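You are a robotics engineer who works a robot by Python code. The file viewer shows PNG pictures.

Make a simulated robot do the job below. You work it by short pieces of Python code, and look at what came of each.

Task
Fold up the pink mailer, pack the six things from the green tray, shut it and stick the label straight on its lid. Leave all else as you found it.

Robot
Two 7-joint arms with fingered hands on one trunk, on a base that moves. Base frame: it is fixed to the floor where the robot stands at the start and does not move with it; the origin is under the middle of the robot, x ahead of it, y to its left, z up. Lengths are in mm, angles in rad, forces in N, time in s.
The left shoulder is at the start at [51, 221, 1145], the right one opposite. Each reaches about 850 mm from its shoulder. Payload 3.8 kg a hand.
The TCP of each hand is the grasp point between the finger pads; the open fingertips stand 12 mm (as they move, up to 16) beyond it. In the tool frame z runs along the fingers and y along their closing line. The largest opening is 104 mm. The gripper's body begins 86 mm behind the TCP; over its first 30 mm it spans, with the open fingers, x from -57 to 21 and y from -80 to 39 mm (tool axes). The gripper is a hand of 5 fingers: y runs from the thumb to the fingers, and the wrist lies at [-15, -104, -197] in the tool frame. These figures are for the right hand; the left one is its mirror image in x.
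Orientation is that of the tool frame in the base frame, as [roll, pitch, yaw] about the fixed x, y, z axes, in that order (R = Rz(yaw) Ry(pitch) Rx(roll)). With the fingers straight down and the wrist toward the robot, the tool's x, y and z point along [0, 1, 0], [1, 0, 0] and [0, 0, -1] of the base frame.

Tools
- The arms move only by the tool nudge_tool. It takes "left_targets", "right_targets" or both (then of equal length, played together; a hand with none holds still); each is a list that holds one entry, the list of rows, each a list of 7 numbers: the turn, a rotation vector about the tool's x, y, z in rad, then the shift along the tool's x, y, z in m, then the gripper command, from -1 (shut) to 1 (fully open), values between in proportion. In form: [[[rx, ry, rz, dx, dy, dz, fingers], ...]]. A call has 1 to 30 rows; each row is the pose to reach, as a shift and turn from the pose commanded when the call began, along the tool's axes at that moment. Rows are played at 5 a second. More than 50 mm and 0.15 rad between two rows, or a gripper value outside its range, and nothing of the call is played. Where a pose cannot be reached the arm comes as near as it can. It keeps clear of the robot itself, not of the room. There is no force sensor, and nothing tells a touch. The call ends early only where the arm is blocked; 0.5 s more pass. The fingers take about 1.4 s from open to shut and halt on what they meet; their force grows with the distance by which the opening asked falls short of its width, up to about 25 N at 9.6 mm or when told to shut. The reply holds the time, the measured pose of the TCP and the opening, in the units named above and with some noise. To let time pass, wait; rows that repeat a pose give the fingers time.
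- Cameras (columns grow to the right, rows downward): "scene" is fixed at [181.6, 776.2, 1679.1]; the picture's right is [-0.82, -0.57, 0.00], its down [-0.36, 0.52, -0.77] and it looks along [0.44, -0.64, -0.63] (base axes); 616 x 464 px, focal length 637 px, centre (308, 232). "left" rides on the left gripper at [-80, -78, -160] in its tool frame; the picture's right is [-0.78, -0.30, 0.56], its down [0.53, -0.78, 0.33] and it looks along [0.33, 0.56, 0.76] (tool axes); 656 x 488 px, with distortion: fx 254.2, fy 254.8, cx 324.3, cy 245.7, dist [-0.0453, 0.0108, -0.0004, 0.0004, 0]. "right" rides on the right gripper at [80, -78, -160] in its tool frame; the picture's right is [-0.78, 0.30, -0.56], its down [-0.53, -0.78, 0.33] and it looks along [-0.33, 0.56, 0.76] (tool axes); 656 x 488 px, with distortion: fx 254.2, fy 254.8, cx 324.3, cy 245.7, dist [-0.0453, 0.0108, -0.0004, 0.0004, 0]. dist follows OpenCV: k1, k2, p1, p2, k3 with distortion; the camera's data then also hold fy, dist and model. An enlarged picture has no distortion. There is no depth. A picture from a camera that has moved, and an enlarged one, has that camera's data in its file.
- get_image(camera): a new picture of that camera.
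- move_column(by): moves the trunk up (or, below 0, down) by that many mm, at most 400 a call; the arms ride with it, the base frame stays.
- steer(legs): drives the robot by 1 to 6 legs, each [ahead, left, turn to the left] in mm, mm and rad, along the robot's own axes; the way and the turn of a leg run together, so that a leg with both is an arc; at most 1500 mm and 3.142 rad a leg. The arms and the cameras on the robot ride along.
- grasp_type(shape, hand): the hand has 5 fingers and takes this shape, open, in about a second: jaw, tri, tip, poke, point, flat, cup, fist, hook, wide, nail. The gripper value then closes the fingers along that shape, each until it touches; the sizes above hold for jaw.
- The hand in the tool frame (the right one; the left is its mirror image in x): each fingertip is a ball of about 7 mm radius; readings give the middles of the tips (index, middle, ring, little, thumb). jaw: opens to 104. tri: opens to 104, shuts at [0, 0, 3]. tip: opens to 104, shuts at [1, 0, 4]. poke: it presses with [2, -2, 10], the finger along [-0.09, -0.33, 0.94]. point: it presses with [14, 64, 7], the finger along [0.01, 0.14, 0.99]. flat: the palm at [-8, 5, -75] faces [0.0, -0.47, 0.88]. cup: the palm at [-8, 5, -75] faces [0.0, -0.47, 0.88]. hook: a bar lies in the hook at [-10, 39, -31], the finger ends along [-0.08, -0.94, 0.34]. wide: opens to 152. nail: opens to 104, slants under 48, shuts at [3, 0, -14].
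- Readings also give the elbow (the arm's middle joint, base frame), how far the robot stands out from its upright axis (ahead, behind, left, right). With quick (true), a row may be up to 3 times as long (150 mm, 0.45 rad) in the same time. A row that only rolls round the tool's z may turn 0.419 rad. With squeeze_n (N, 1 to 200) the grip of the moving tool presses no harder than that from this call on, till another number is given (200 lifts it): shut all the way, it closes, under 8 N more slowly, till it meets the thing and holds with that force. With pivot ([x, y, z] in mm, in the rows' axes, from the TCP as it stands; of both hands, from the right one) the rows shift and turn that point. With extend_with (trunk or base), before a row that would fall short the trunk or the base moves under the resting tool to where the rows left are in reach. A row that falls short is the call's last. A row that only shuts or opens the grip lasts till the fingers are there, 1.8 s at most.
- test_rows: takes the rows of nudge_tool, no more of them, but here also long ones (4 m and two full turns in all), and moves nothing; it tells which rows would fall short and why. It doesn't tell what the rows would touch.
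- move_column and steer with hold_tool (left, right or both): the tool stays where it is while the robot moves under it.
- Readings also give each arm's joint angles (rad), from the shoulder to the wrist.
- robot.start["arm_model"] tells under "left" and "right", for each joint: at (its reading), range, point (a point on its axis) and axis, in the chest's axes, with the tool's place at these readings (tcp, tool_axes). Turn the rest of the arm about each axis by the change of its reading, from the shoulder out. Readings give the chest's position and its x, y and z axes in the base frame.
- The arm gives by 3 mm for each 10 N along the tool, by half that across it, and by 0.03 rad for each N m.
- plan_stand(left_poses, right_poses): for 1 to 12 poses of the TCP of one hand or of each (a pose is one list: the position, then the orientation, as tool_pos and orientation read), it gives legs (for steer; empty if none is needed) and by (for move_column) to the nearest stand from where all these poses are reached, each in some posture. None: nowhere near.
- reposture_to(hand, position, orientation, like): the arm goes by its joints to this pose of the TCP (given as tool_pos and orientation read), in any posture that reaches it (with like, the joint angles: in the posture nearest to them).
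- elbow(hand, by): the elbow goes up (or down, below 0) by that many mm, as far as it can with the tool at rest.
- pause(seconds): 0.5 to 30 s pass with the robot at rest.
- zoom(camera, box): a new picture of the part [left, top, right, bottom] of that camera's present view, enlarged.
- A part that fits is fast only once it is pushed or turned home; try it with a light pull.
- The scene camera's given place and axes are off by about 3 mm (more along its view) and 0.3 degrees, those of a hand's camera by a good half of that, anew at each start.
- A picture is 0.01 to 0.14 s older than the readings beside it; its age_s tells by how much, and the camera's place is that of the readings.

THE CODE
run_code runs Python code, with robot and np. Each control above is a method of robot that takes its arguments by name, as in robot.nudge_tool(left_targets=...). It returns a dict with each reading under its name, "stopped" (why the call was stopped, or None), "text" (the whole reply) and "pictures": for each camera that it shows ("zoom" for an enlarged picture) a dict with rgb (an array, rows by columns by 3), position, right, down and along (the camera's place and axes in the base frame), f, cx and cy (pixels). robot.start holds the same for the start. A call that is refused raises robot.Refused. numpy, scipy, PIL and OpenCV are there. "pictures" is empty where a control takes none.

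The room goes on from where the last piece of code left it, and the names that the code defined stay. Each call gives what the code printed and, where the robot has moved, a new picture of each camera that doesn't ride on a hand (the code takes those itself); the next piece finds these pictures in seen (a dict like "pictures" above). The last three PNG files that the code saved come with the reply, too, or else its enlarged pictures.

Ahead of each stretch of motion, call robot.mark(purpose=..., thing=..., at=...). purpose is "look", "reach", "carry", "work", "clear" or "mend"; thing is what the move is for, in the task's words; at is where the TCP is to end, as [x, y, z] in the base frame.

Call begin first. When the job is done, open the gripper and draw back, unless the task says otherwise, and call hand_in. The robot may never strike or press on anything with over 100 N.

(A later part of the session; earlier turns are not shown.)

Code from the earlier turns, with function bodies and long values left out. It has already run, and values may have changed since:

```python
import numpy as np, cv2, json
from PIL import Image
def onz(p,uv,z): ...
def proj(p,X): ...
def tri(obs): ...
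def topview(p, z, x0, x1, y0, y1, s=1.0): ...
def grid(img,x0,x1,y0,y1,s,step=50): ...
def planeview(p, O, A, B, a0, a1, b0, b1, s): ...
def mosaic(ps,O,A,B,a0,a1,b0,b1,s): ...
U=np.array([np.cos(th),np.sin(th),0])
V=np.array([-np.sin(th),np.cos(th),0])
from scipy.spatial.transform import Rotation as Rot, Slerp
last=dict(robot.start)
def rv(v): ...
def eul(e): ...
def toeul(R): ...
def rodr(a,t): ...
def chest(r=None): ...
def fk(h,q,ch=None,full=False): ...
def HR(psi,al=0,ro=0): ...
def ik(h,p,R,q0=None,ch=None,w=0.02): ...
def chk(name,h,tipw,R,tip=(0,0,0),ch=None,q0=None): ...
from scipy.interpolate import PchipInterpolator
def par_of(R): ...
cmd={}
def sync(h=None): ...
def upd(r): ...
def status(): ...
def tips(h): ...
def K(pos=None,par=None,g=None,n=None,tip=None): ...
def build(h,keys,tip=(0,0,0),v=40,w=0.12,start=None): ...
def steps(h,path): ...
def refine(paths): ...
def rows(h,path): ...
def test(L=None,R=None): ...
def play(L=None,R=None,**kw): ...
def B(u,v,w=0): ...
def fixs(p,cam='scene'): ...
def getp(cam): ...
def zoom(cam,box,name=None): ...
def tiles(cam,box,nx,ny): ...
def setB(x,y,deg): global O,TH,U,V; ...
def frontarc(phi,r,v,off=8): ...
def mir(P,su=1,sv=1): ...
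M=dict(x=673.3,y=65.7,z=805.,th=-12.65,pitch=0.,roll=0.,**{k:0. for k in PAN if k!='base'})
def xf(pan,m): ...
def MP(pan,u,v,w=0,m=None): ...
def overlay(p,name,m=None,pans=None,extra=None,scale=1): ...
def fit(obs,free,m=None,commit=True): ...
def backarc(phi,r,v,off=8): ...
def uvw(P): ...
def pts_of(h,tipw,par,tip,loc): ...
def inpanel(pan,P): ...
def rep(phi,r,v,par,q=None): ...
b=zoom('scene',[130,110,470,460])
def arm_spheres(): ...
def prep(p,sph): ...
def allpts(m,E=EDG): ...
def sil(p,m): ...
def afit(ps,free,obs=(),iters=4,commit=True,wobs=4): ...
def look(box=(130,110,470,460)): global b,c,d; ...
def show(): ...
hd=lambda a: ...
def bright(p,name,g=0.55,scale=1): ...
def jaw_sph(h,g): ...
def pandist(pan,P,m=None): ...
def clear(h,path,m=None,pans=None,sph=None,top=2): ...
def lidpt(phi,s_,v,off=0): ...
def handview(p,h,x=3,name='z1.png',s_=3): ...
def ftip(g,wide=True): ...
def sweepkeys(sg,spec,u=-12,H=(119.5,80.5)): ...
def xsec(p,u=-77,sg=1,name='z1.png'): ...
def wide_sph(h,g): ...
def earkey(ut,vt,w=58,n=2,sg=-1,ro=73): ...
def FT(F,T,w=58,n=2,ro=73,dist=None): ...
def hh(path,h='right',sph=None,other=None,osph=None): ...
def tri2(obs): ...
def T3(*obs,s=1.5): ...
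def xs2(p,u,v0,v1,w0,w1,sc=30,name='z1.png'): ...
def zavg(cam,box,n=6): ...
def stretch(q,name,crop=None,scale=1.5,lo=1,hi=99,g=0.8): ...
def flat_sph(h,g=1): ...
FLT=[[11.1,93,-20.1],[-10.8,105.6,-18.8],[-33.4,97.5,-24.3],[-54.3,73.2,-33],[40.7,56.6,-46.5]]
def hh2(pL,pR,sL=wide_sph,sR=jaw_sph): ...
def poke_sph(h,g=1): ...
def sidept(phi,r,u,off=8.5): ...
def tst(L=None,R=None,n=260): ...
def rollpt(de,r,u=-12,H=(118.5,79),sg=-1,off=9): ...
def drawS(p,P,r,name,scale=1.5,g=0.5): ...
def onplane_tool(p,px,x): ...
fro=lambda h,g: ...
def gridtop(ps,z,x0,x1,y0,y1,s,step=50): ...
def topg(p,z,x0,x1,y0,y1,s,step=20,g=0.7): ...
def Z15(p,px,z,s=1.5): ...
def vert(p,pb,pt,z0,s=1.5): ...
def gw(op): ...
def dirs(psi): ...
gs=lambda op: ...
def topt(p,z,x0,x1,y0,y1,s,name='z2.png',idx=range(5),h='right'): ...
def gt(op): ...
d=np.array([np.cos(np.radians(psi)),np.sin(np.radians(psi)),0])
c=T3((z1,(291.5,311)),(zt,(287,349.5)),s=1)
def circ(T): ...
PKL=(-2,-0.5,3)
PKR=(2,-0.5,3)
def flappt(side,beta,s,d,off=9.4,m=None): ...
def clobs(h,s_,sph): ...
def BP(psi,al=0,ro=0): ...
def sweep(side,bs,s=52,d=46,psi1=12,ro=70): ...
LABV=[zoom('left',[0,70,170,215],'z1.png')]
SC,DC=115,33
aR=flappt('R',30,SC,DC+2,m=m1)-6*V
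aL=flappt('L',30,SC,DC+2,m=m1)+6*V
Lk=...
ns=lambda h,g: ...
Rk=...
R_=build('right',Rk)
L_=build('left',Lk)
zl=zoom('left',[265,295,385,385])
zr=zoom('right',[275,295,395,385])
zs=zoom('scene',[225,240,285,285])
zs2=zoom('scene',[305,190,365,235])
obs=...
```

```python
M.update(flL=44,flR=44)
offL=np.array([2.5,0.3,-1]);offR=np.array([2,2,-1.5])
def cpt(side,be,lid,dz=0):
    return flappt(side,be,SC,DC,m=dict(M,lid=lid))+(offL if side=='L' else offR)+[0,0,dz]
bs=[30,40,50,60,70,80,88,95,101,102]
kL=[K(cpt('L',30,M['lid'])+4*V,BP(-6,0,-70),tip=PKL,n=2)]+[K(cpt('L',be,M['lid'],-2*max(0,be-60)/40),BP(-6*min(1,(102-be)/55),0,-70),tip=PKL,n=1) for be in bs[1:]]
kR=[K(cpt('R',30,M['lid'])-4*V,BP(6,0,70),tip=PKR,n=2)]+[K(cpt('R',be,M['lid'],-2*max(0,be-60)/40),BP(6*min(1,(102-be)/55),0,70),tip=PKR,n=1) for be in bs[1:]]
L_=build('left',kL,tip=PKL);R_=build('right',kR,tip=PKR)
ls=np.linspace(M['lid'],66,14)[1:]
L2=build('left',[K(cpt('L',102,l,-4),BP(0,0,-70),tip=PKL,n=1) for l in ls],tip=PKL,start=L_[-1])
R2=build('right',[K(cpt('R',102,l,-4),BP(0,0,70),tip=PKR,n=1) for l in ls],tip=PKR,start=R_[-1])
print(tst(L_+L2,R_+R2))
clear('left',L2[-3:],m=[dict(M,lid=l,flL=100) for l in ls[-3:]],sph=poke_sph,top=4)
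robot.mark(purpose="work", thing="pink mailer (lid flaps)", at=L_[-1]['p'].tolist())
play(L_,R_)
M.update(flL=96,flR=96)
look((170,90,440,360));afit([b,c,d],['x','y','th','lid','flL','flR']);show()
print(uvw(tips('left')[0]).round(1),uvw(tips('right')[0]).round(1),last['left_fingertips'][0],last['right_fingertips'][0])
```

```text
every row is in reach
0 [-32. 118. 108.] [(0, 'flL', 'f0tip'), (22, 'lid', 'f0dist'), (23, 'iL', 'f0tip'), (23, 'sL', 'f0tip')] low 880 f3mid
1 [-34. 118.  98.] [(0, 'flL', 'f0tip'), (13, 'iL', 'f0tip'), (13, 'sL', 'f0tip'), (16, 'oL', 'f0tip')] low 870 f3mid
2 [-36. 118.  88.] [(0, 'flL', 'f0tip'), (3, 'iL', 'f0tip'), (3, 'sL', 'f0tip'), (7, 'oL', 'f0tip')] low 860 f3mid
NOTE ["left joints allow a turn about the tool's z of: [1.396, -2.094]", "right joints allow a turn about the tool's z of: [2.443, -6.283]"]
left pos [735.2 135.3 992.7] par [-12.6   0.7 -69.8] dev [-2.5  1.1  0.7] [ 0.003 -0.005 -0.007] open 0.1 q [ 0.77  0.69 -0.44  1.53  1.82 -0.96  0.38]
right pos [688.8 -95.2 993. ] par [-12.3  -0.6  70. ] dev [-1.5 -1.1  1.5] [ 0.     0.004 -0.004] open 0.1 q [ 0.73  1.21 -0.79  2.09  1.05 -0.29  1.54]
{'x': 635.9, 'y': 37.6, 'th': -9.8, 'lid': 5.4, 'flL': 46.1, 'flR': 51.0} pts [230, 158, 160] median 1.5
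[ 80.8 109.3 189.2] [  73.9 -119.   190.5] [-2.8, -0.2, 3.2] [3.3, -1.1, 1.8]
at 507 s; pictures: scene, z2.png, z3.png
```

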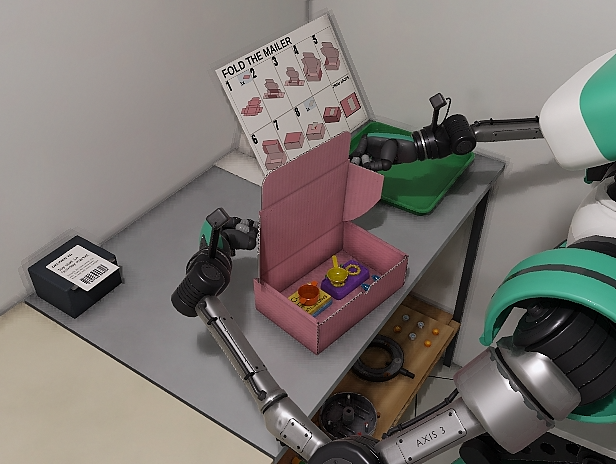

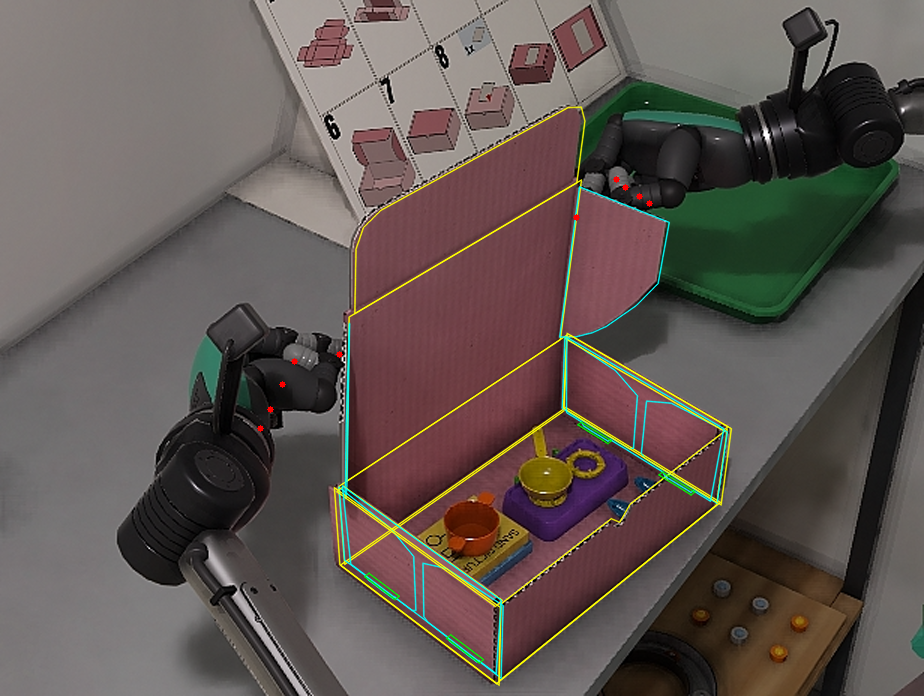

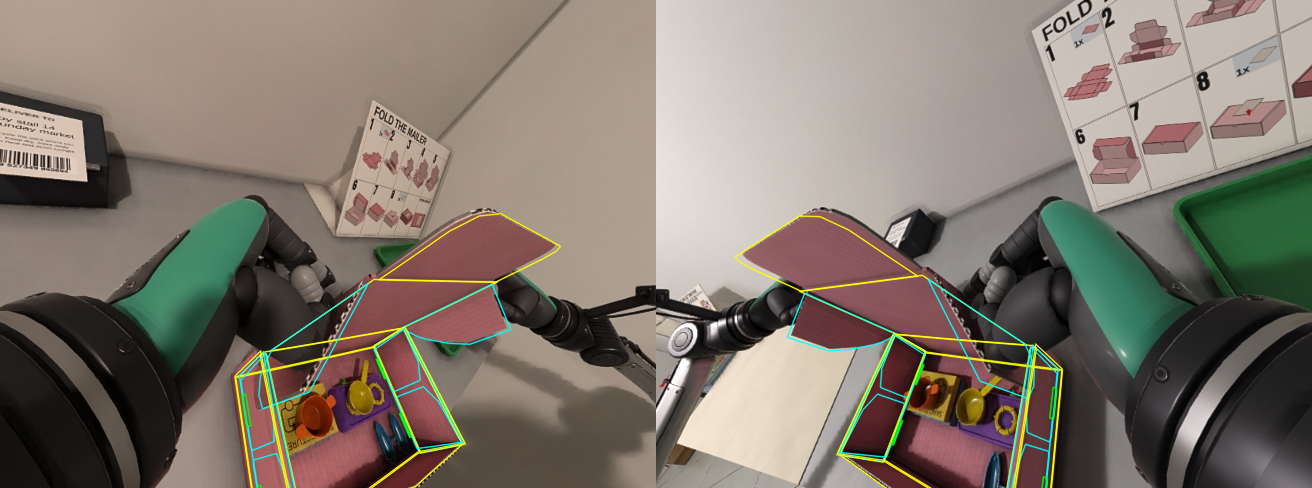

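```python
zs=zoom('scene',[280,230,440,400],'z1.png')
print([Z15(b,px,803,s=1.5).round(1) for px in [(520,695),(700,490),(790,385)]])
print('corners',B(-80,-124).round(),B(-80,124).round())
from scipy.spatial.transform import Slerp
FN=np.array([0,-0.47,0.883]);FF=np.array([0,0.883,0.47]);FN/=np.linalg.norm(FN);FF/=np.linalg.norm(FF)
def flatR(h,gam,delta,th=None,roll=0):
    # fingers toward +u pitched down by gam; palm inward; tips diverge by delta
    th=M['th'] if th is None else th;sg=1 if h=='left' else -1
    f=np.array([1.,0,0]);n=np.array([0,-sg,0.])
    Rw=np.c_[np.cross(f,n),f,n]@np.c_[np.cross(FF,FN),FF,FN].T
    d=np.radians
    return rv([0,0,d(th)])@rv([0,d(gam),0])@rv([0,0,d(sg*delta)])@rv([d(sg*roll),0,0])@Rw
def rbuild(h,keys,tip=(0,0,0),start=None):
    # keys: (point, R, n[, g])
    c=start or cmd[h];tip=np.array(tip,float)
    P=[c['p']+c['R']@tip];Rs=[c['R']];G=[c['g']];ts=[0]
    for k in keys:
        P.append(P[-1] if k[0] is None else np.array(k[0],float));Rs.append(Rs[-1] if k[1] is None else k[1]);ts.append(ts[-1]+k[2]);G.append(k[3] if len(k)>3 else G[-1])
    ref=Rs[len(Rs)//2]
    X=np.c_[np.array(P),[Rot.from_matrix(ref.T@R).as_rotvec() for R in Rs],G]
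    f=PchipInterpolator(ts,X,axis=0);out=[]
    for t in range(1,ts[-1]+1):
        s=f(t);R=ref@rv(s[3:6]);out.append(dict(p=s[:3]-R@tip,R=R,g=float(np.clip(s[6],-1,1))))
    return out
IT={'right':np.array(FLT[0],float),'left':np.array(FLT[0],float)*[-1,1,1]}
for h in ('left','right'):
    sg=1 if h=='left' else -1;q=None
    for nm,P,gam,th in (('stand',B(90,sg*215,200),30,None),('sq',B(70,sg*119,200),30,None),('dragged',B(70,sg*119,200)+[80,-10,0],30,0),('55',B(5,sg*119,178)+[80,-10,0],12,0),('33',B(-28,sg*119,143)+[80,-10,0],20,0)):
        q=chk(h+' '+nm,h,P,flatR(h,gam,9,th),IT[h],q0=q)
print(robot.start['arm_model']['right'][0] if isinstance(robot.start['arm_model']['right'],list) else [ (j['range']) for j in robot.start['arm_model']['right']['joints']])
```

```text
[array([561. , 170.6, 803. ]), array([556.5, -75.4, 803. ]), array([ 555.2, -228.9,  803. ])]
corners [536. -71. 805.] [578. 173. 805.]
left stand             err   0.0  0.00 q [ 0.46  0.95 -0.25  2.22  0.89 -0.96  1.99] elbow [283. 479. 988.] wrist [ 527.  298. 1115.]
left sq                err   0.0  0.00 q [ 0.56  0.74 -0.46  2.36  0.57 -1.18  2.19] elbow [316. 432. 950.] wrist [ 491.  206. 1115.]
left dragged           err   0.0  0.00 q [ 0.77  0.49 -0.61  2.05  0.34 -1.24  2.25] elbow [377. 367. 945.] wrist [ 563.  155. 1115.]
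left 55                err   0.0  0.00 q [ 0.32  0.6  -0.59  2.27 -0.18 -0.85  2.4 ] elbow [269. 397. 903.] wrist [ 477.  167. 1012.]
left 33                err   0.0  0.00 q [ 0.25  0.66 -0.58  2.36 -0.09 -0.96  2.41] elbow [252. 412. 909.] wrist [ 451.  172. 1014.]
right stand            err   2.6  0.00 q [ 0.44  0.89 -0.4   2.51  0.34 -1.34  2.53] elbow [ 285. -416.  968.] wrist [ 449. -171. 1115.]
right sq               err   0.0  0.00 q [ 0.66  0.53 -0.75  2.43  0.04 -1.59  2.55] elbow [ 350. -328.  929.] wrist [ 442.  -72. 1115.]
right dragged          err   0.0  0.00 q [ 0.71  0.62 -0.6   2.22  0.37 -1.27  2.34] elbow [ 354. -354.  950.] wrist [ 523. -124. 1115.]
right 55               err   0.0  0.00 q [ 0.28  0.7  -0.67  2.4  -0.29 -0.92  2.53] elbow [ 256. -371.  915.] wrist [ 436. -113. 1012.]
right 33               err   0.0  0.00 q [ 0.23  0.71 -0.7   2.47 -0.23 -1.04  2.52] elbow [ 244. -374.  915.] wrist [ 411. -107. 1014.]
Traceback (most recent call last):
  File "code309", line 30, in <module>
    print(robot.start['arm_model']['right'][0] if isinstance(robot.start['arm_model']['right'],list) else [ (j['range']) for j in robot.start['arm_model']['right']['joints']])
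                                                                                                                                  ~~~~~~~~~~~~~~~~~~~~~~~~~~~~~~~~~^^^^^^^^^^
KeyError: 'joints'
at 507 s; pictures: z1.png
```

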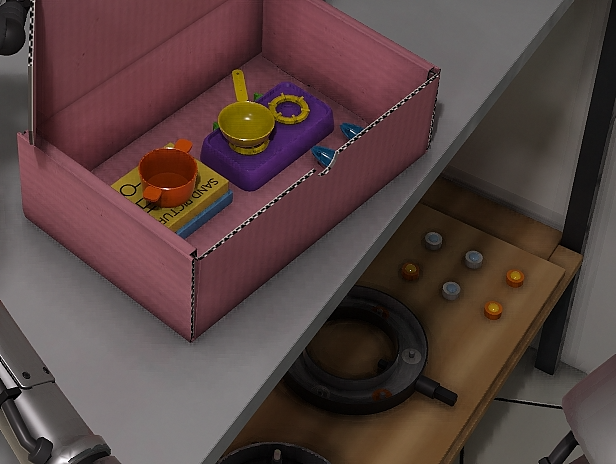

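```python
print([Z15(zs,px,803,s=1).round(1) for px in [(572,0),(440,165),(222,455)]])
am=robot.start['arm_model']['right'];print({k:(v if k=='range' else None) for k,v in am.items()} if isinstance(am,dict) else None)
st={}
for h,sg in (('left',1),('right',-1)):
    c0=cmd[h];Rf=flatR(h,30,9)
    tcp=B(85,sg*275,200)-Rf@IT[h]+[70,0,0]
    Rm=c0['R']@rv(0.25*Rot.from_matrix(c0['R'].T@Rf).as_rotvec())
    st[h]=rbuild(h,[(c0['p']+sg*22*V+14*U,c0['R'],2),(c0['p']+sg*75*V+14*U,Rm,3),(tcp,Rf,5)])
    print(h,uvw(tcp).round());clear(h,st[h][::2],sph=poke_sph)
print(tst(st['left'],st['right']))
```

```text
[array([ 525. , -287.8,  803. ]), array([524.6, -61.8, 803. ]), array([517. , 234.5, 803. ])]
{'at': None, 'range': [[-1.15192, 2.96706], [-0.40143, 2.56563], [-2.56563, 2.56563], [0.03491, 2.51327], [-2.86234, 2.86234], [-2.00713, 2.00713], [-3.00197, 3.00197]], 'point': None, 'axis': None, 'slides': None, 'tcp': None, 'tool_axes': None}
left [ 95. 215. 221.]
0 [ 93. 122. 187.] [(15, 'flL', 'f0tip'), (15, 'lid', 'f0tip')] low 959 f3mid
1 [ 99. 152. 187.] [(38, 'flL', 'f0tip'), (38, 'lid', 'f0tip')] low 958 f3mid
2 [ 98. 188. 187.] [(61, 'flL', 'thdist'), (68, 'lid', 'f0tip')] low 955 f3mid
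3 [ 96. 203. 194.] [(68, 'flL', 'thdist'), (84, 'lid', 'f0tip')] low 960 f3mid
4 [ 95. 213. 211.] [(76, 'flL', 'thdist'), (94, 'lid', 'f0tip')] low 976 f3mid
right [  95. -191.  221.]
0 [  85. -130.  187.] [(12, 'flR', 'f0tip'), (12, 'lid', 'f0tip')] low 959 f3mid
1 [  91. -162.  187.] [(41, 'flR', 'f0tip'), (42, 'lid', 'f0tip')] low 958 f3mid
2 [  90. -195.  187.] [(66, 'flR', 'f0tip'), (74, 'lid', 'f0tip')] low 955 f3mid
3 [  90. -195.  193.] [(63, 'flR', 'thdist'), (74, 'lid', 'f0tip')] low 960 f3mid
4 [  92. -193.  211.] [(64, 'flR', 'thdist'), (74, 'lid', 'f0tip')] low 976 f3mid
every row is in reach
at 507 s; pictures: scene
```

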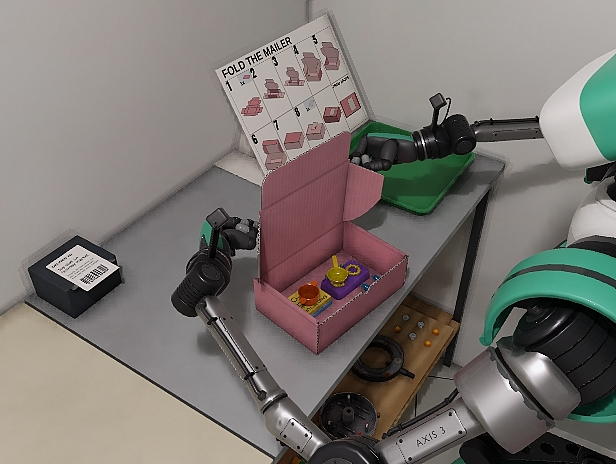

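```python
robot.mark(purpose="mend", thing="pink mailer (lid flaps)", at=st['left'][-1]['p'].tolist())
play(st['left'],st['right'])
r=robot.steer(legs=[[-70,0,0]]);upd(r);print(r['stopped'],r['robot x, y, heading'] if 'robot x, y, heading' in r else '')
sync('left');sync('right')
for h in ('right','left'):
    r=robot.grasp_type(shape='flat',hand=h);upd(r);cmd[h]['g']=1
status();print(last['right_fingertips'],last['left_fingertips'])
look((170,90,440,380));afit([b,c,d],['x','y','th','lid','flL','flR']);show()
print(uvw(tips('left')).round(),uvw(tips('right')).round())
```

```text
NOTE ["left joints allow a turn about the tool's z of: [0.524, -2.269]", "right joints allow a turn about the tool's z of: [1.396, -1.222]"]
left pos [ 763.6  233.4 1027.6] par [ 79.7 -52.5 -60.4] dev [-2.2  0.2  1.1] [ 0.003 -0.007 -0.002] open 0.1 q [ 0.74  1.06 -0.47  1.89  1.17 -0.79  1.78]
right pos [ 693.1 -168.4 1027.5] par [-99.9 -52.8  60.2] dev [-3.3 -1.7  1. ] [-0.002 -0.003 -0.003] open 0.1 q [ 0.59  1.21 -0.48  2.34  0.54 -1.03  2.63]
None [81.7, 24.7, -0.003]
left pos [ 693.4  233.5 1026.5] par [ 79.6 -52.6 -60.2] dev [-2.4  0.9 -0.3] [-0.002 -0.002 -0.   ] open 96.0 q [ 0.74  1.06 -0.47  1.89  1.17 -0.79  1.77]
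right pos [ 625.5 -169.2 1027.2] par [-100.   -52.7   60.3] dev [-0.7 -0.6  1.4] [-0.001 -0.003 -0.002] open 0.1 q [ 0.59  1.21 -0.48  2.34  0.54 -1.03  2.63]
[[11.9, 92.6, -20.7], [-10.8, 105.8, -18.9], [-33.1, 97.9, -23.8], [-54.9, 74.9, -36.2], [41.1, 55.8, -48.2]] [[-10.3, 94.5, -22.8], [11.1, 102.8, -15.8], [33.0, 92.3, -18.3], [56.5, 66.3, -27.5], [-44.1, 54.4, -45.7]]
{'x': 636.8, 'y': 36.8, 'th': -9.7, 'lid': 4.0, 'flL': 48.7, 'flR': 49.5} pts [216, 230, 141] median 2.04
[[ 82. 278. 200.]
 [ 80. 278. 176.]
 [ 61. 274. 162.]
 [ 26. 266. 155.]
 [ 59. 272. 252.]] [[  82. -278.  202.]
 [  81. -284.  177.]
 [  62. -283.  162.]
 [  29. -279.  156.]
 [  57. -277.  250.]]
at 513 s; pictures: scene, z2.png, z3.png
```

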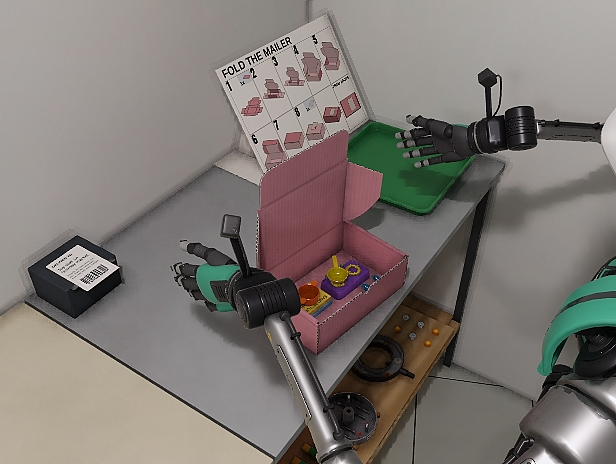

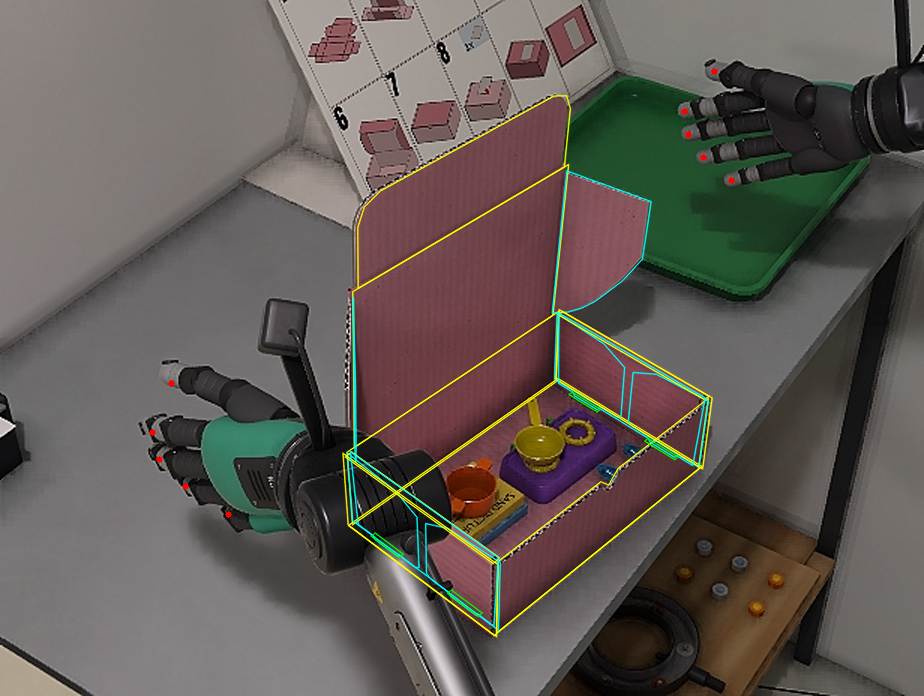

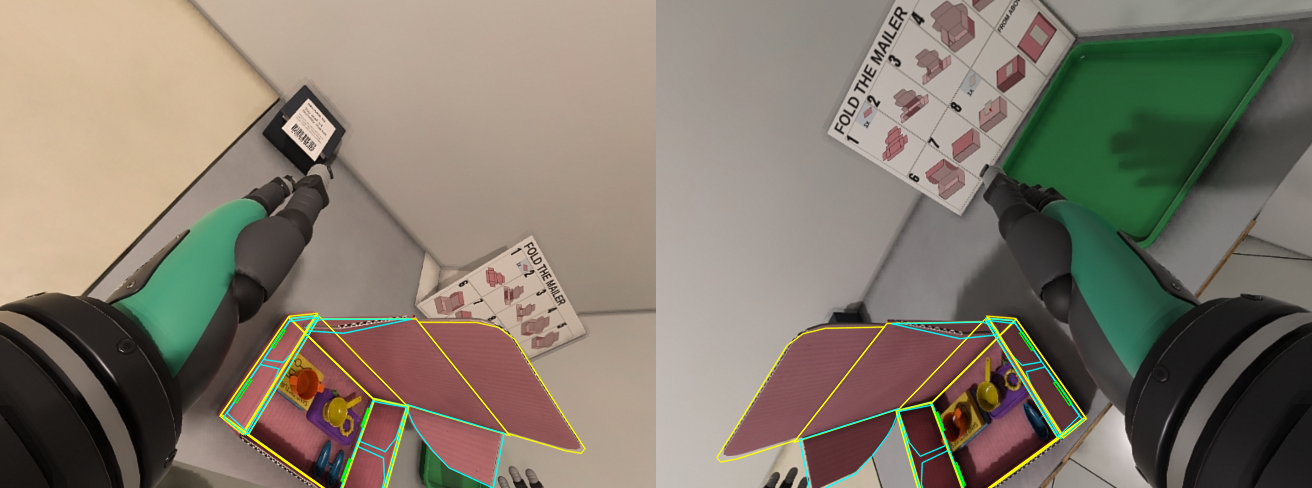

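```python
M.update(flL=45,flR=46)
def lp(s,v,d,m=None): return MP('lid',157+s,v,d,m or M)
DEL=13;VS=113.5
offs={'left':np.array([2.4,-0.6,0]),'right':np.array([1.2,0.9,-1.2])}
sq={}
for h,sg in (('left',1),('right',-1)):
    Rf=flatR(h,30-3.5,DEL);ks=[]
    for be,n,ex in ((40,5,22),(46,2,8),(58,2,6),(70,2,4),(80,2,2),(90,3,0)):
        bb=np.radians(be)
        ks.append((lp(125,sg*(VS+ex+68*np.cos(bb)),8-0.8*68*(1-np.sin(bb)))+offs[h],Rf,n))
    sq[h]=rbuild(h,ks,tip=IT[h])
print(tst(sq['left'],sq['right']))
clear('right',sq['right'][3:8],sph=flat_sph,top=3)
clear('right',sq['right'][-1:],m=dict(M,flR=92),sph=flat_sph,top=4)
hh2(sq['left'][-1:],sq['right'][-1:],flat_sph,flat_sph)
```

```text
every row is in reach
0 [  29. -124.  217.] [(29, 'flR', 'f3tip'), (76, 'lid', 'thmid'), (77, 'tuck', 'thmid')] low 951 f3tip
1 [  28. -110.  217.] [(16, 'flR', 'f3tip'), (64, 'lid', 'thtip'), (67, 'tuck', 'thmid')] low 951 f3tip
2 [  26. -100.  217.] [(6, 'flR', 'f3tip'), (55, 'lid', 'thtip'), (57, 'tuck', 'thtip')] low 951 f3tip
3 [ 23. -91. 216.] [(-3, 'flR', 'f3tip'), (47, 'lid', 'f0tip'), (50, 'tuck', 'thtip')] low 950 f3tip
4 [ 20. -85. 216.] [(-7, 'flR', 'f3tip'), (40, 'lid', 'f0tip'), (44, 'tuck', 'thtip')] low 950 f3tip
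0 [  8. -36. 216.] [(-8, 'flR', 'f0tip'), (0, 'lid', 'f0tip'), (23, 'tuck', 'thtip'), (67, 'iR', 'f3tip')] low 949 f3tip
0 115 thbase thbase |
at 513 s; pictures: scene
```

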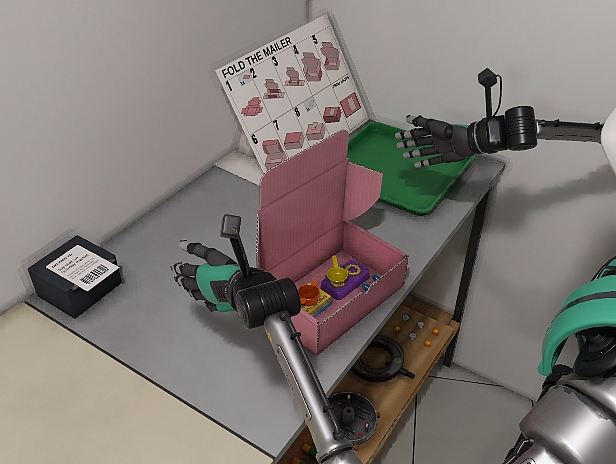

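```python
DI=-3
for h,sg in (('left',1),('right',-1)):
    Rf=flatR(h,30-3.5,DEL);ks=[]
    for be,n,ex in ((40,5,22),(46,2,10),(58,2,7),(70,2,5),(80,2,2),(90,3,0)):
        bb=np.radians(be)
        ks.append((lp(125,sg*(VS+ex+68*np.cos(bb)),DI-0.8*68*(1-np.sin(bb)))+offs[h],Rf,n))
    sq[h]=rbuild(h,ks,tip=IT[h])
clear('right',sq['right'][4:8],sph=flat_sph,top=2)
robot.mark(purpose="work", thing="pink mailer (lid flaps)", at=sq['left'][-1]['p'].tolist())
play(sq['left'][:11],sq['right'][:11])
M.update(flL=65,flR=65)
look((170,90,440,380));afit([b,c,d],['x','y','th','lid','flL','flR']);show()
print(uvw(tips('left')).round(),uvw(tips('right')).round());print(last['right_fingertips'],last['left_fingertips'])
```

```text
0 [  39. -110.  217.] [(15, 'flR', 'f2prox'), (61, 'lid', 'thmid')] low 951 f3tip
1 [  37. -101.  217.] [(7, 'flR', 'f3dist'), (54, 'lid', 'thmid')] low 951 f3tip
2 [ 34. -93. 217.] [(-1, 'flR', 'f3dist'), (47, 'lid', 'thtip')] low 951 f3tip
3 [ 31. -86. 217.] [(-6, 'flR', 'f3dist'), (41, 'lid', 'thtip')] low 951 f3tip
NOTE ["left joints allow a turn about the tool's z of: [6.283, -1.745]", "right joints allow a turn about the tool's z of: [1.396, -4.014]"]
left pos [ 669.2   95.9 1023.5] par [ 80.1 -48.8 -63.4] dev [-2.2 -1.3  0.9] [ 0.001  0.001 -0.002] open 96.0 q [ 0.77  0.74 -0.62  2.09  0.52 -1.02  2.21]
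right pos [ 646.3  -32.6 1022.5] par [-98.9 -48.2  63.4] dev [-1.8 -2.   1.1] [-0.006  0.002  0.001] open 0.1 q [ 0.84  0.61 -0.83  2.2   0.09 -1.44  2.62]
{'x': 639.4, 'y': 36.1, 'th': -8.9, 'lid': 3.5, 'flL': 77.9, 'flR': 85.9} pts [143, 113, 105] median 1.88
[[ 77. 143. 204.]
 [ 76. 147. 178.]
 [ 59. 145. 165.]
 [ 26. 142. 154.]
 [ 50. 136. 250.]] [[  72. -144.  203.]
 [  72. -151.  178.]
 [  54. -150.  162.]
 [  22. -145.  154.]
 [  46. -140.  248.]]
[[11.9, 92.6, -20.7], [-10.8, 105.8, -18.9], [-33.1, 97.9, -23.8], [-54.5, 76.2, -36.2], [40.2, 57.4, -46.9]] [[-12.0, 95.3, -23.9], [11.9, 105.6, -19.7], [31.5, 97.2, -24.3], [55.8, 76.6, -37.1], [-41.4, 57.0, -47.4]]
at 516 s; pictures: scene, z2.png, z3.png
```

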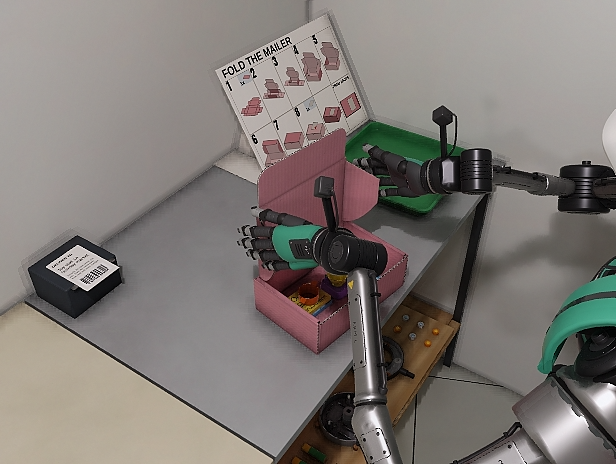

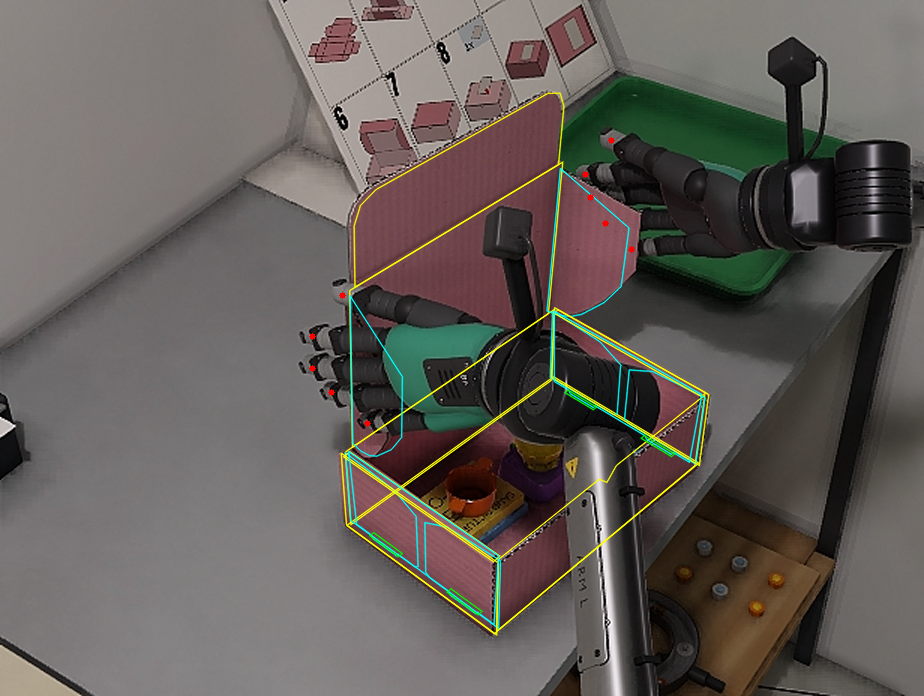

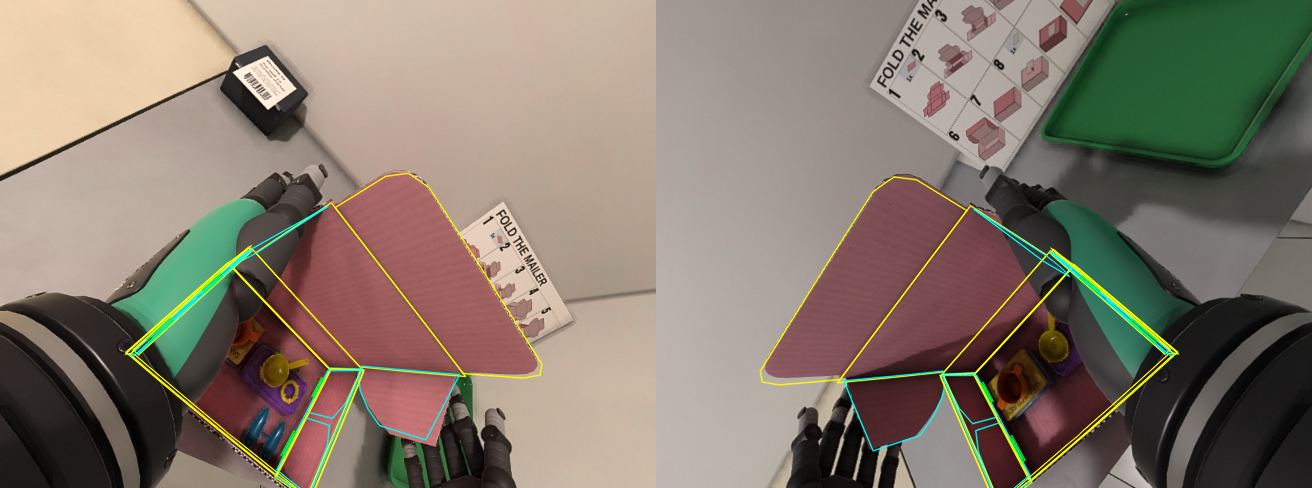

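```python
play(sq['left'][11:],sq['right'][11:])
M.update(flL=95,flR=95)
look((170,90,440,380));afit([b,c,d],['x','y','th','lid']);show()
print(uvw(tips('left')).round(),uvw(tips('right')).round());print(last['right_fingertips'],last['left_fingertips'])
zl=zoom('left',[320,340,520,488]);zr=zoom('right',[136,340,336,488])
Image.fromarray(np.hstack([overlay(zl,None,pans=['lid','flR','iR']),overlay(zr,None,pans=['lid','flL','iL'])])).save('z1.png')
```

```text
NOTE ["left joints allow a turn about the tool's z of: [6.283, -1.571]", "right joints allow a turn about the tool's z of: [1.396, -4.014]"]
left pos [ 661.4   70.9 1023. ] par [ 80.2 -48.5 -63.4] dev [-2.   1.   0.6] [0.004 0.001 0.005] open 96.0 q [ 0.78  0.67 -0.66  2.11  0.44 -1.09  2.25]
right pos [ 649.2   -1.9 1021.9] par [-99.3 -48.3  63.5] dev [-0.4  0.3  0.7] [-0.005  0.    -0.002] open 0.1 q [ 0.89  0.52 -0.89  2.15  0.04 -1.48  2.63]
{'x': 639.6, 'y': 35.6, 'th': -8.1, 'lid': 2.2} pts [144, 90, 89] median 1.87
[[ 74. 121. 205.]
 [ 73. 121. 178.]
 [ 56. 119. 164.]
 [ 23. 116. 153.]
 [ 47. 110. 250.]] [[  68. -119.  202.]
 [  68. -121.  178.]
 [  50. -119.  162.]
 [  18. -109.  154.]
 [  42. -109.  249.]]
[[11.0, 96.8, -23.8], [-10.8, 105.8, -18.9], [-33.1, 97.9, -23.8], [-54.8, 72.4, -33.0], [41.3, 57.2, -46.4]] [[-12.6, 97.0, -26.8], [11.9, 105.6, -19.7], [31.5, 97.2, -24.3], [55.8, 76.6, -37.1], [-41.4, 57.0, -47.4]]
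at 519 s; pictures: scene, z2.png, z3.png, z1.png
```

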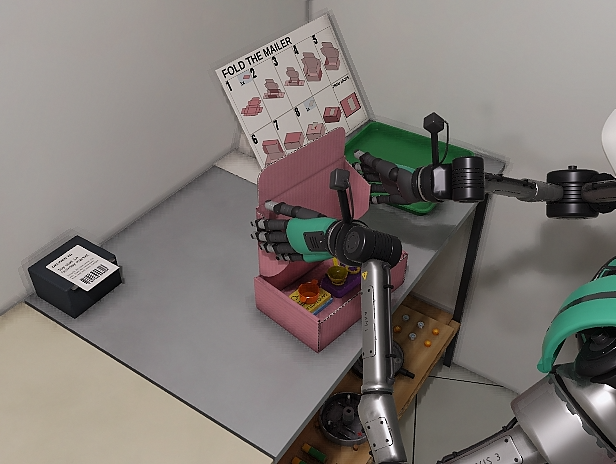

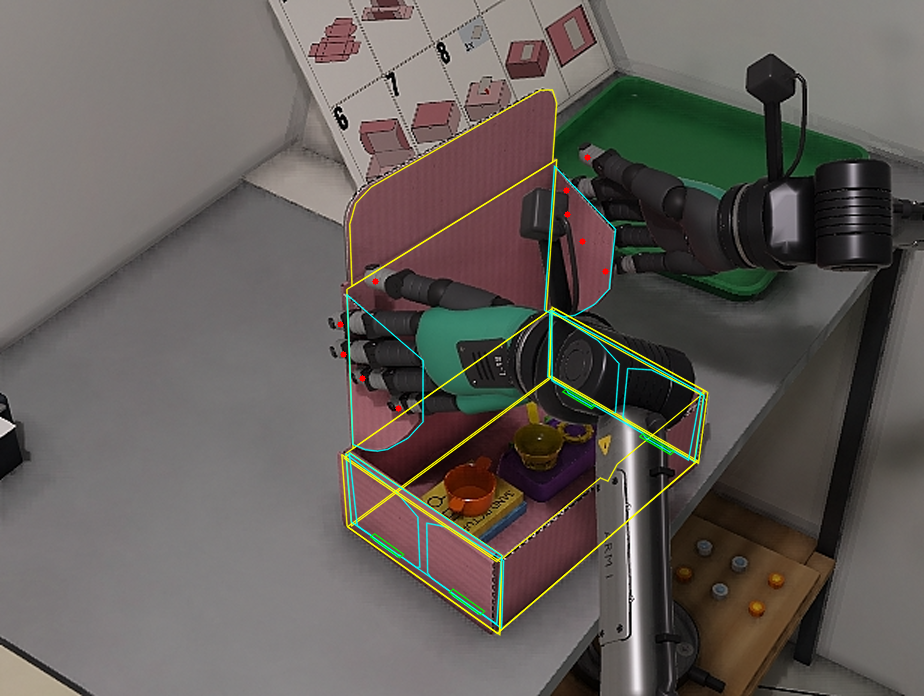

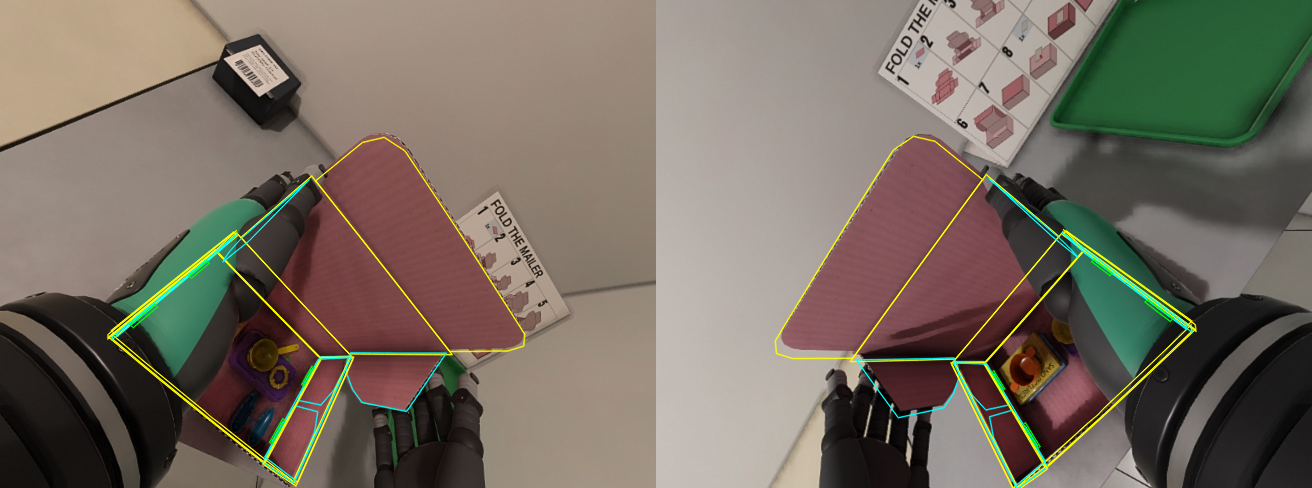

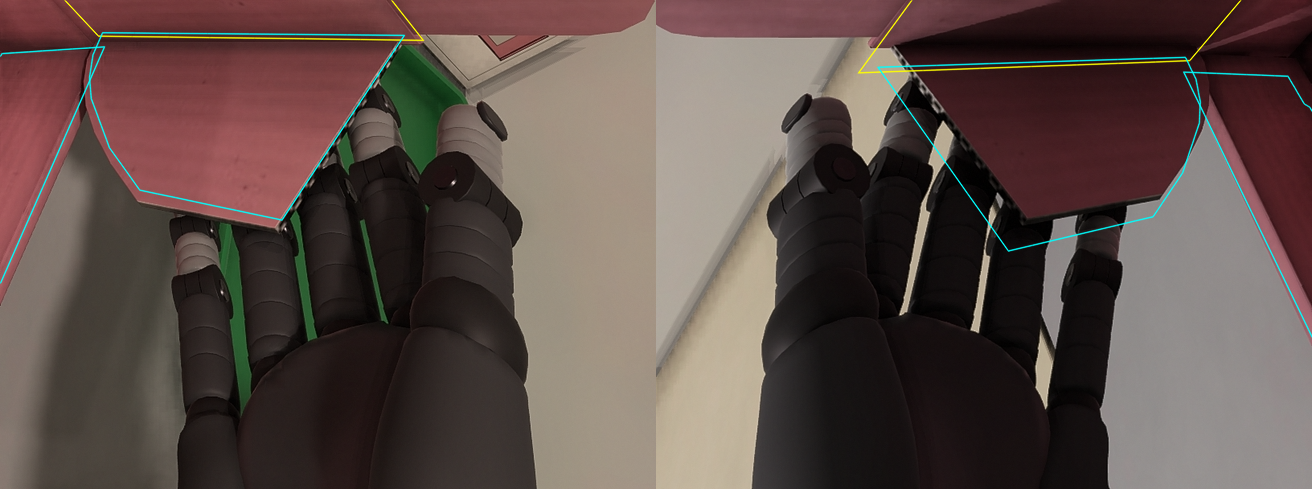

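```python
Image.fromarray(np.hstack([overlay(zl,None,pans=['flR'],extra=tips('right')),overlay(zr,None,pans=['flL'],extra=tips('left'))])).save('z1.png')
obs=[(zl,'flR',(282,-180.5,0),np.array([279,229.])),(zl,'flR',(224,-180.5,0),np.array([137,201.])),(zl,'flR',(305,-112.5,0),np.array([400,42.])),
     (zr,'flL',(282,180.5,0),np.array([371,221.])),(zr,'flL',(224,180.5,0),np.array([506,195.])),(zr,'flL',(305,112.5,0),np.array([237,47.]))]
m_=afit([b,c,d],['x','y','th','lid','flL','flR'],obs=obs,wobs=8,commit=False)
for p,pan,q,px in obs: print((proj(p,MP(pan,*q,m=m_))[0]-px).round())
zs=zoom('scene',[235,170,400,294]);overlay(zs,'z2.png',m=m_,pans=['lid','flL','flR','sL','sR'],scale=1.5,extra=np.vstack([tips('left'),tips('right')]));
```

```text
{'x': 639.6, 'y': 35.8, 'th': -8.1, 'lid': 2.3, 'flL': 102.8, 'flR': 95.8} pts [154, 89, 90] median 1.87
[ -0. -11.]
[  0. -13.]
[ 4. -6.]
[-3.  5.]
[ 4. -0.]
[-16.  20.]
at 519 s; pictures: z1.png, z2.png
```

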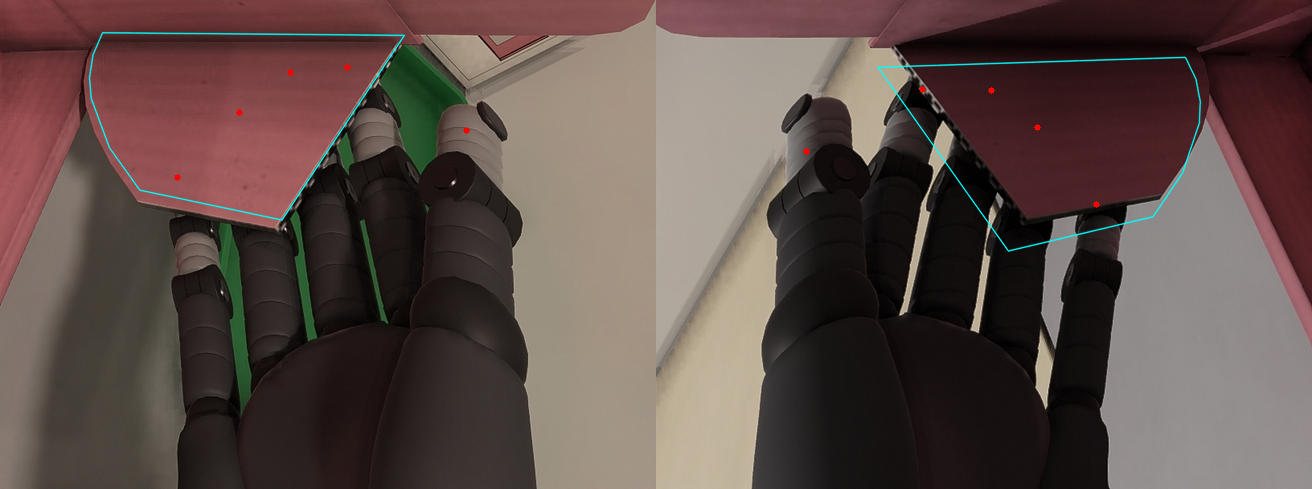

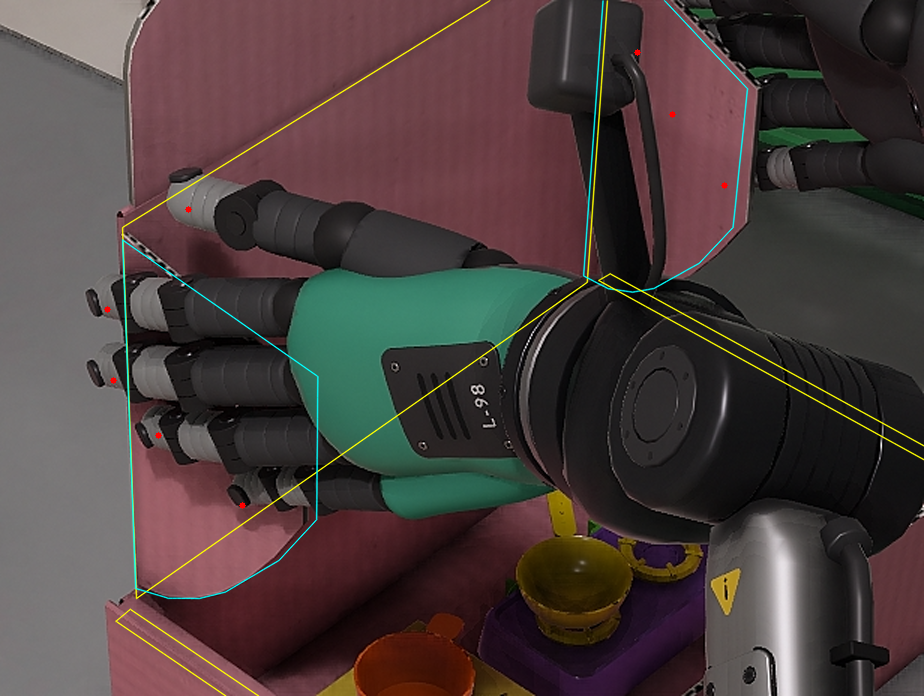

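```python
M.update(x=639.3,y=36,th=-8.4,lid=2.5,flL=95,flR=95);setB(M['x'],M['y'],M['th'])
M1=dict(M,x=682,y=27,th=0)
def tf(s_,m0,m1):
    R0_,t0=xf('base',m0);R1_,t1=xf('base',m1);T=R1_@R0_.T
    return dict(p=t1+T@(s_['p']-t0),R=T@s_['R'],g=s_['g'])
dr={};N=10
for h,sg in (('left',1),('right',-1)):
    s0=dict(cmd[h]);s0['p']=s0['p']-sg*4*V
    path=[dict(s0,p=cmd[h]['p']-sg*2*V),s0]
    for i in range(1,N+1):
        f=0.5-0.5*np.cos(np.pi*i/N);m=dict(M,**{k:M[k]+(M1[k]-M[k])*f for k in ('x','y','th')})
        s_=tf(s0,M,m);s_['p']=s_['p']+[0,0,-1.5*min(1,i/2)];path.append(s_)
    dr[h]=path
def lower(h,start,m,keys,dz=4):
    # keys: (lid fold, extra twist)
    sg=1 if h=='left' else -1;R0_,t0=xf('lid',m);P0=start['p']+start['R']@IT[h];ks=[]
    ax=xf('base',m)[0][:,1]
    for i,(l,tw) in enumerate(keys):
        R1_,t1=xf('lid',dict(m,lid=l));T=R1_@R0_.T
        P=t1+T@(P0-t0)+np.array([0,0,-dz*min(1,(i+1)/2)])
        R=rv(ax*np.radians(tw))@T@start['R'];ks.append(dict(p=P-R@IT[h],R=R,g=1))
    return ks
LK=[(4,0),(8,0),(13,0),(18,0),(23,0),(28,2),(33,7),(38,14),(43,23),(48,32),(53,41),(57,49)]
lo={h:lower(h,dr[h][-1],M1,LK) for h in dr}
print(tst(dr['left']+lo['left'],dr['right']+lo['right']))
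O0=(M['x'],M['y'],M['th'])
clear('right',lo['right'],m=[dict(M1,lid=l) for l,_ in LK],sph=flat_sph,pans=['iR','oR','sR','front','tuck'],top=3)
hh2(lo['left'][::3],lo['right'][::3],flat_sph,flat_sph)
```

```text
every row is in reach
0 [ 60. -33. 211.] [(22, 'tuck', 'thtip'), (63, 'iR', 'f3tip'), (63, 'sR', 'f3tip')] low 945 f3tip
1 [ 51. -34. 204.] [(22, 'tuck', 'thtip'), (56, 'iR', 'f3tip'), (56, 'sR', 'f3tip')] low 939 f3tip
2 [ 40. -36. 197.] [(22, 'tuck', 'thtip'), (50, 'iR', 'f3tip'), (50, 'sR', 'f3tip')] low 932 f3tip
3 [ 30. -37. 189.] [(23, 'tuck', 'thtip'), (44, 'iR', 'f3tip'), (44, 'sR', 'f3tip')] low 926 f3tip
4 [ 20. -39. 180.] [(23, 'tuck', 'thtip'), (37, 'iR', 'f3tip'), (37, 'sR', 'f3tip')] low 919 f3tip
5 [ 11. -40. 172.] [(22, 'tuck', 'thtip'), (31, 'iR', 'f3tip'), (31, 'sR', 'f3tip')] low 913 f3tip
6 [  2. -41. 166.] [(18, 'tuck', 'thtip'), (26, 'iR', 'f3tip'), (26, 'sR', 'f3tip')] low 907 f3tip
7 [ -6. -43. 161.] [(12, 'tuck', 'thtip'), (21, 'iR', 'f3tip'), (21, 'sR', 'f3tip')] low 901 f3tip
8 [-14. -44. 158.] [(4, 'tuck', 'thtip'), (16, 'iR', 'f3tip'), (16, 'sR', 'f3tip')] low 896 f3tip
9 [-22. -45. 154.] [(-4, 'tuck', 'thtip'), (11, 'iR', 'f3tip'), (11, 'sR', 'f3tip')] low 891 f3tip
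10 [-28. -46. 150.] [(-6, 'tuck', 'thtip'), (7, 'iR', 'f3tip'), (7, 'sR', 'f3tip')] low 885 f3tip
11 [-32. -46. 146.] [(-6, 'tuck', 'thmid'), (3, 'front', 'f3tip'), (5, 'iR', 'f3tip')] low 881 f3tip
0 107 thbase thbase | 1 107 thbase thbase | 2 107 thbase thbase | 3 107 thbase thbase |
at 519 s; pictures: scene
```

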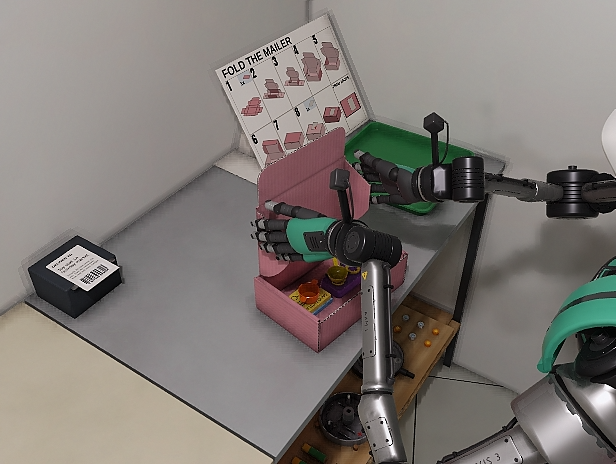

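```python
IM={h:(IT[h]+np.array(FLT[1])*([1,1,1] if h=='right' else [-1,1,1]))/2 for h in IT}
def lower(h,start,m,keys,dz=4):
    sg=1 if h=='left' else -1;R0_,t0=xf('lid',m);P0=start['p']+start['R']@IM[h];ks=[]
    ax=xf('base',m)[0][:,1];d=np.radians
    for i,(l,tw,dd,ro) in enumerate(keys):
        R1_,t1=xf('lid',dict(m,lid=l));T=R1_@R0_.T
        P=t1+T@(P0-t0)+np.array([0,0,-dz*min(1,(i+1)/2)])
        R=rv(ax*d(tw))@T@start['R']
        f=R@FF;up=np.cross(f,ax);up/=np.linalg.norm(up)
        R=rv(up*d(-sg*dd))@rv(f*d(-sg*ro))@R
        ks.append(dict(p=P-R@IM[h],R=R,g=1))
    return ks
LK=[(4,0,0,0),(8,0,0,0),(13,0,0,0),(18,0,0,0),(23,0,0,0),(28,2,0,0),(33,6,1,1),(38,12,4,4),(43,19,8,8),(47,26,11,11),(51,33,13,13),(55,40,14,14),(58,46,14,14)]
lo={h:lower(h,dr[h][-1],M1,LK) for h in dr}
print(tst(dr['left']+lo['left'],dr['right']+lo['right']))
Msave=dict(M);setB(M1['x'],M1['y'],M1['th'])
clear('right',lo['right'][5:],m=[dict(M1,lid=k[0]) for k in LK[5:]],sph=flat_sph,pans=['iR','oR','sR','front','tuck'],top=3)
for s_ in lo['right'][5:]+lo['left'][-1:]:
    T_=np.array(FLT)*([1,1,1] if s_ is not lo['left'][-1] else [-1,1,1]);print(uvw(s_['p']+T_@s_['R'].T).round().tolist())
setB(M['x'],M['y'],M['th'])
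```

```text
every row is in reach
0 [-37. -32. 172.] [(21, 'tuck', 'thtip'), (31, 'iR', 'f3tip'), (31, 'sR', 'f3tip')] low 913 f3tip
1 [-47. -33. 167.] [(18, 'tuck', 'thtip'), (26, 'iR', 'f3tip'), (26, 'sR', 'f3tip')] low 907 f3tip
2 [-58. -37. 165.] [(12, 'tuck', 'thtip'), (21, 'iR', 'f3dist'), (21, 'sR', 'f3dist')] low 902 f3tip
3 [-70. -42. 166.] [(8, 'tuck', 'thtip'), (17, 'iR', 'f3dist'), (17, 'sR', 'f3dist')] low 897 f3tip
4 [-77. -47. 168.] [(7, 'tuck', 'thtip'), (15, 'iR', 'f3dist'), (15, 'sR', 'f3dist')] low 893 f3tip
5 [-82. -50. 168.] [(9, 'tuck', 'thtip'), (12, 'iR', 'f3dist'), (12, 'sR', 'f3dist')] low 890 f3tip
6 [-86. -51. 167.] [(7, 'tuck', 'thmid'), (8, 'front', 'f3dist'), (9, 'iR', 'f3dist')] low 886 f3tip
7 [-87. -51. 165.] [(3, 'tuck', 'thmid'), (5, 'front', 'f3dist'), (8, 'iR', 'f3dist')] low 883 f3tip
[[19.0, -110.0, 179.0], [28.0, -117.0, 157.0], [17.0, -115.0, 135.0], [-8.0, -105.0, 115.0], [-24.0, -105.0, 211.0]]
[[10.0, -110.0, 174.0], [20.0, -117.0, 152.0], [10.0, -115.0, 129.0], [-15.0, -105.0, 109.0], [-34.0, -107.0, 205.0]]
[[3.0, -111.0, 168.0], [12.0, -116.0, 145.0], [2.0, -113.0, 123.0], [-24.0, -104.0, 104.0], [-41.0, -111.0, 200.0]]
[[-4.0, -112.0, 162.0], [5.0, -115.0, 139.0], [-6.0, -111.0, 117.0], [-33.0, -102.0, 99.0], [-47.0, -118.0, 194.0]]
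[[-9.0, -113.0, 156.0], [-0.0, -114.0, 133.0], [-13.0, -110.0, 112.0], [-41.0, -100.0, 96.0], [-50.0, -122.0, 190.0]]
[[-13.0, -113.0, 151.0], [-6.0, -113.0, 126.0], [-20.0, -109.0, 106.0], [-48.0, -100.0, 92.0], [-52.0, -126.0, 186.0]]
[[-17.0, -114.0, 144.0], [-11.0, -113.0, 120.0], [-26.0, -108.0, 101.0], [-55.0, -99.0, 88.0], [-53.0, -127.0, 181.0]]
[[-19.0, -114.0, 139.0], [-14.0, -113.0, 115.0], [-30.0, -108.0, 96.0], [-60.0, -99.0, 85.0], [-54.0, -127.0, 178.0]]
[[-16.0, 112.0, 146.0], [-12.0, 111.0, 121.0], [-27.0, 107.0, 103.0], [-58.0, 100.0, 91.0], [-50.0, 127.0, 185.0]]
at 519 s; pictures: scene
```

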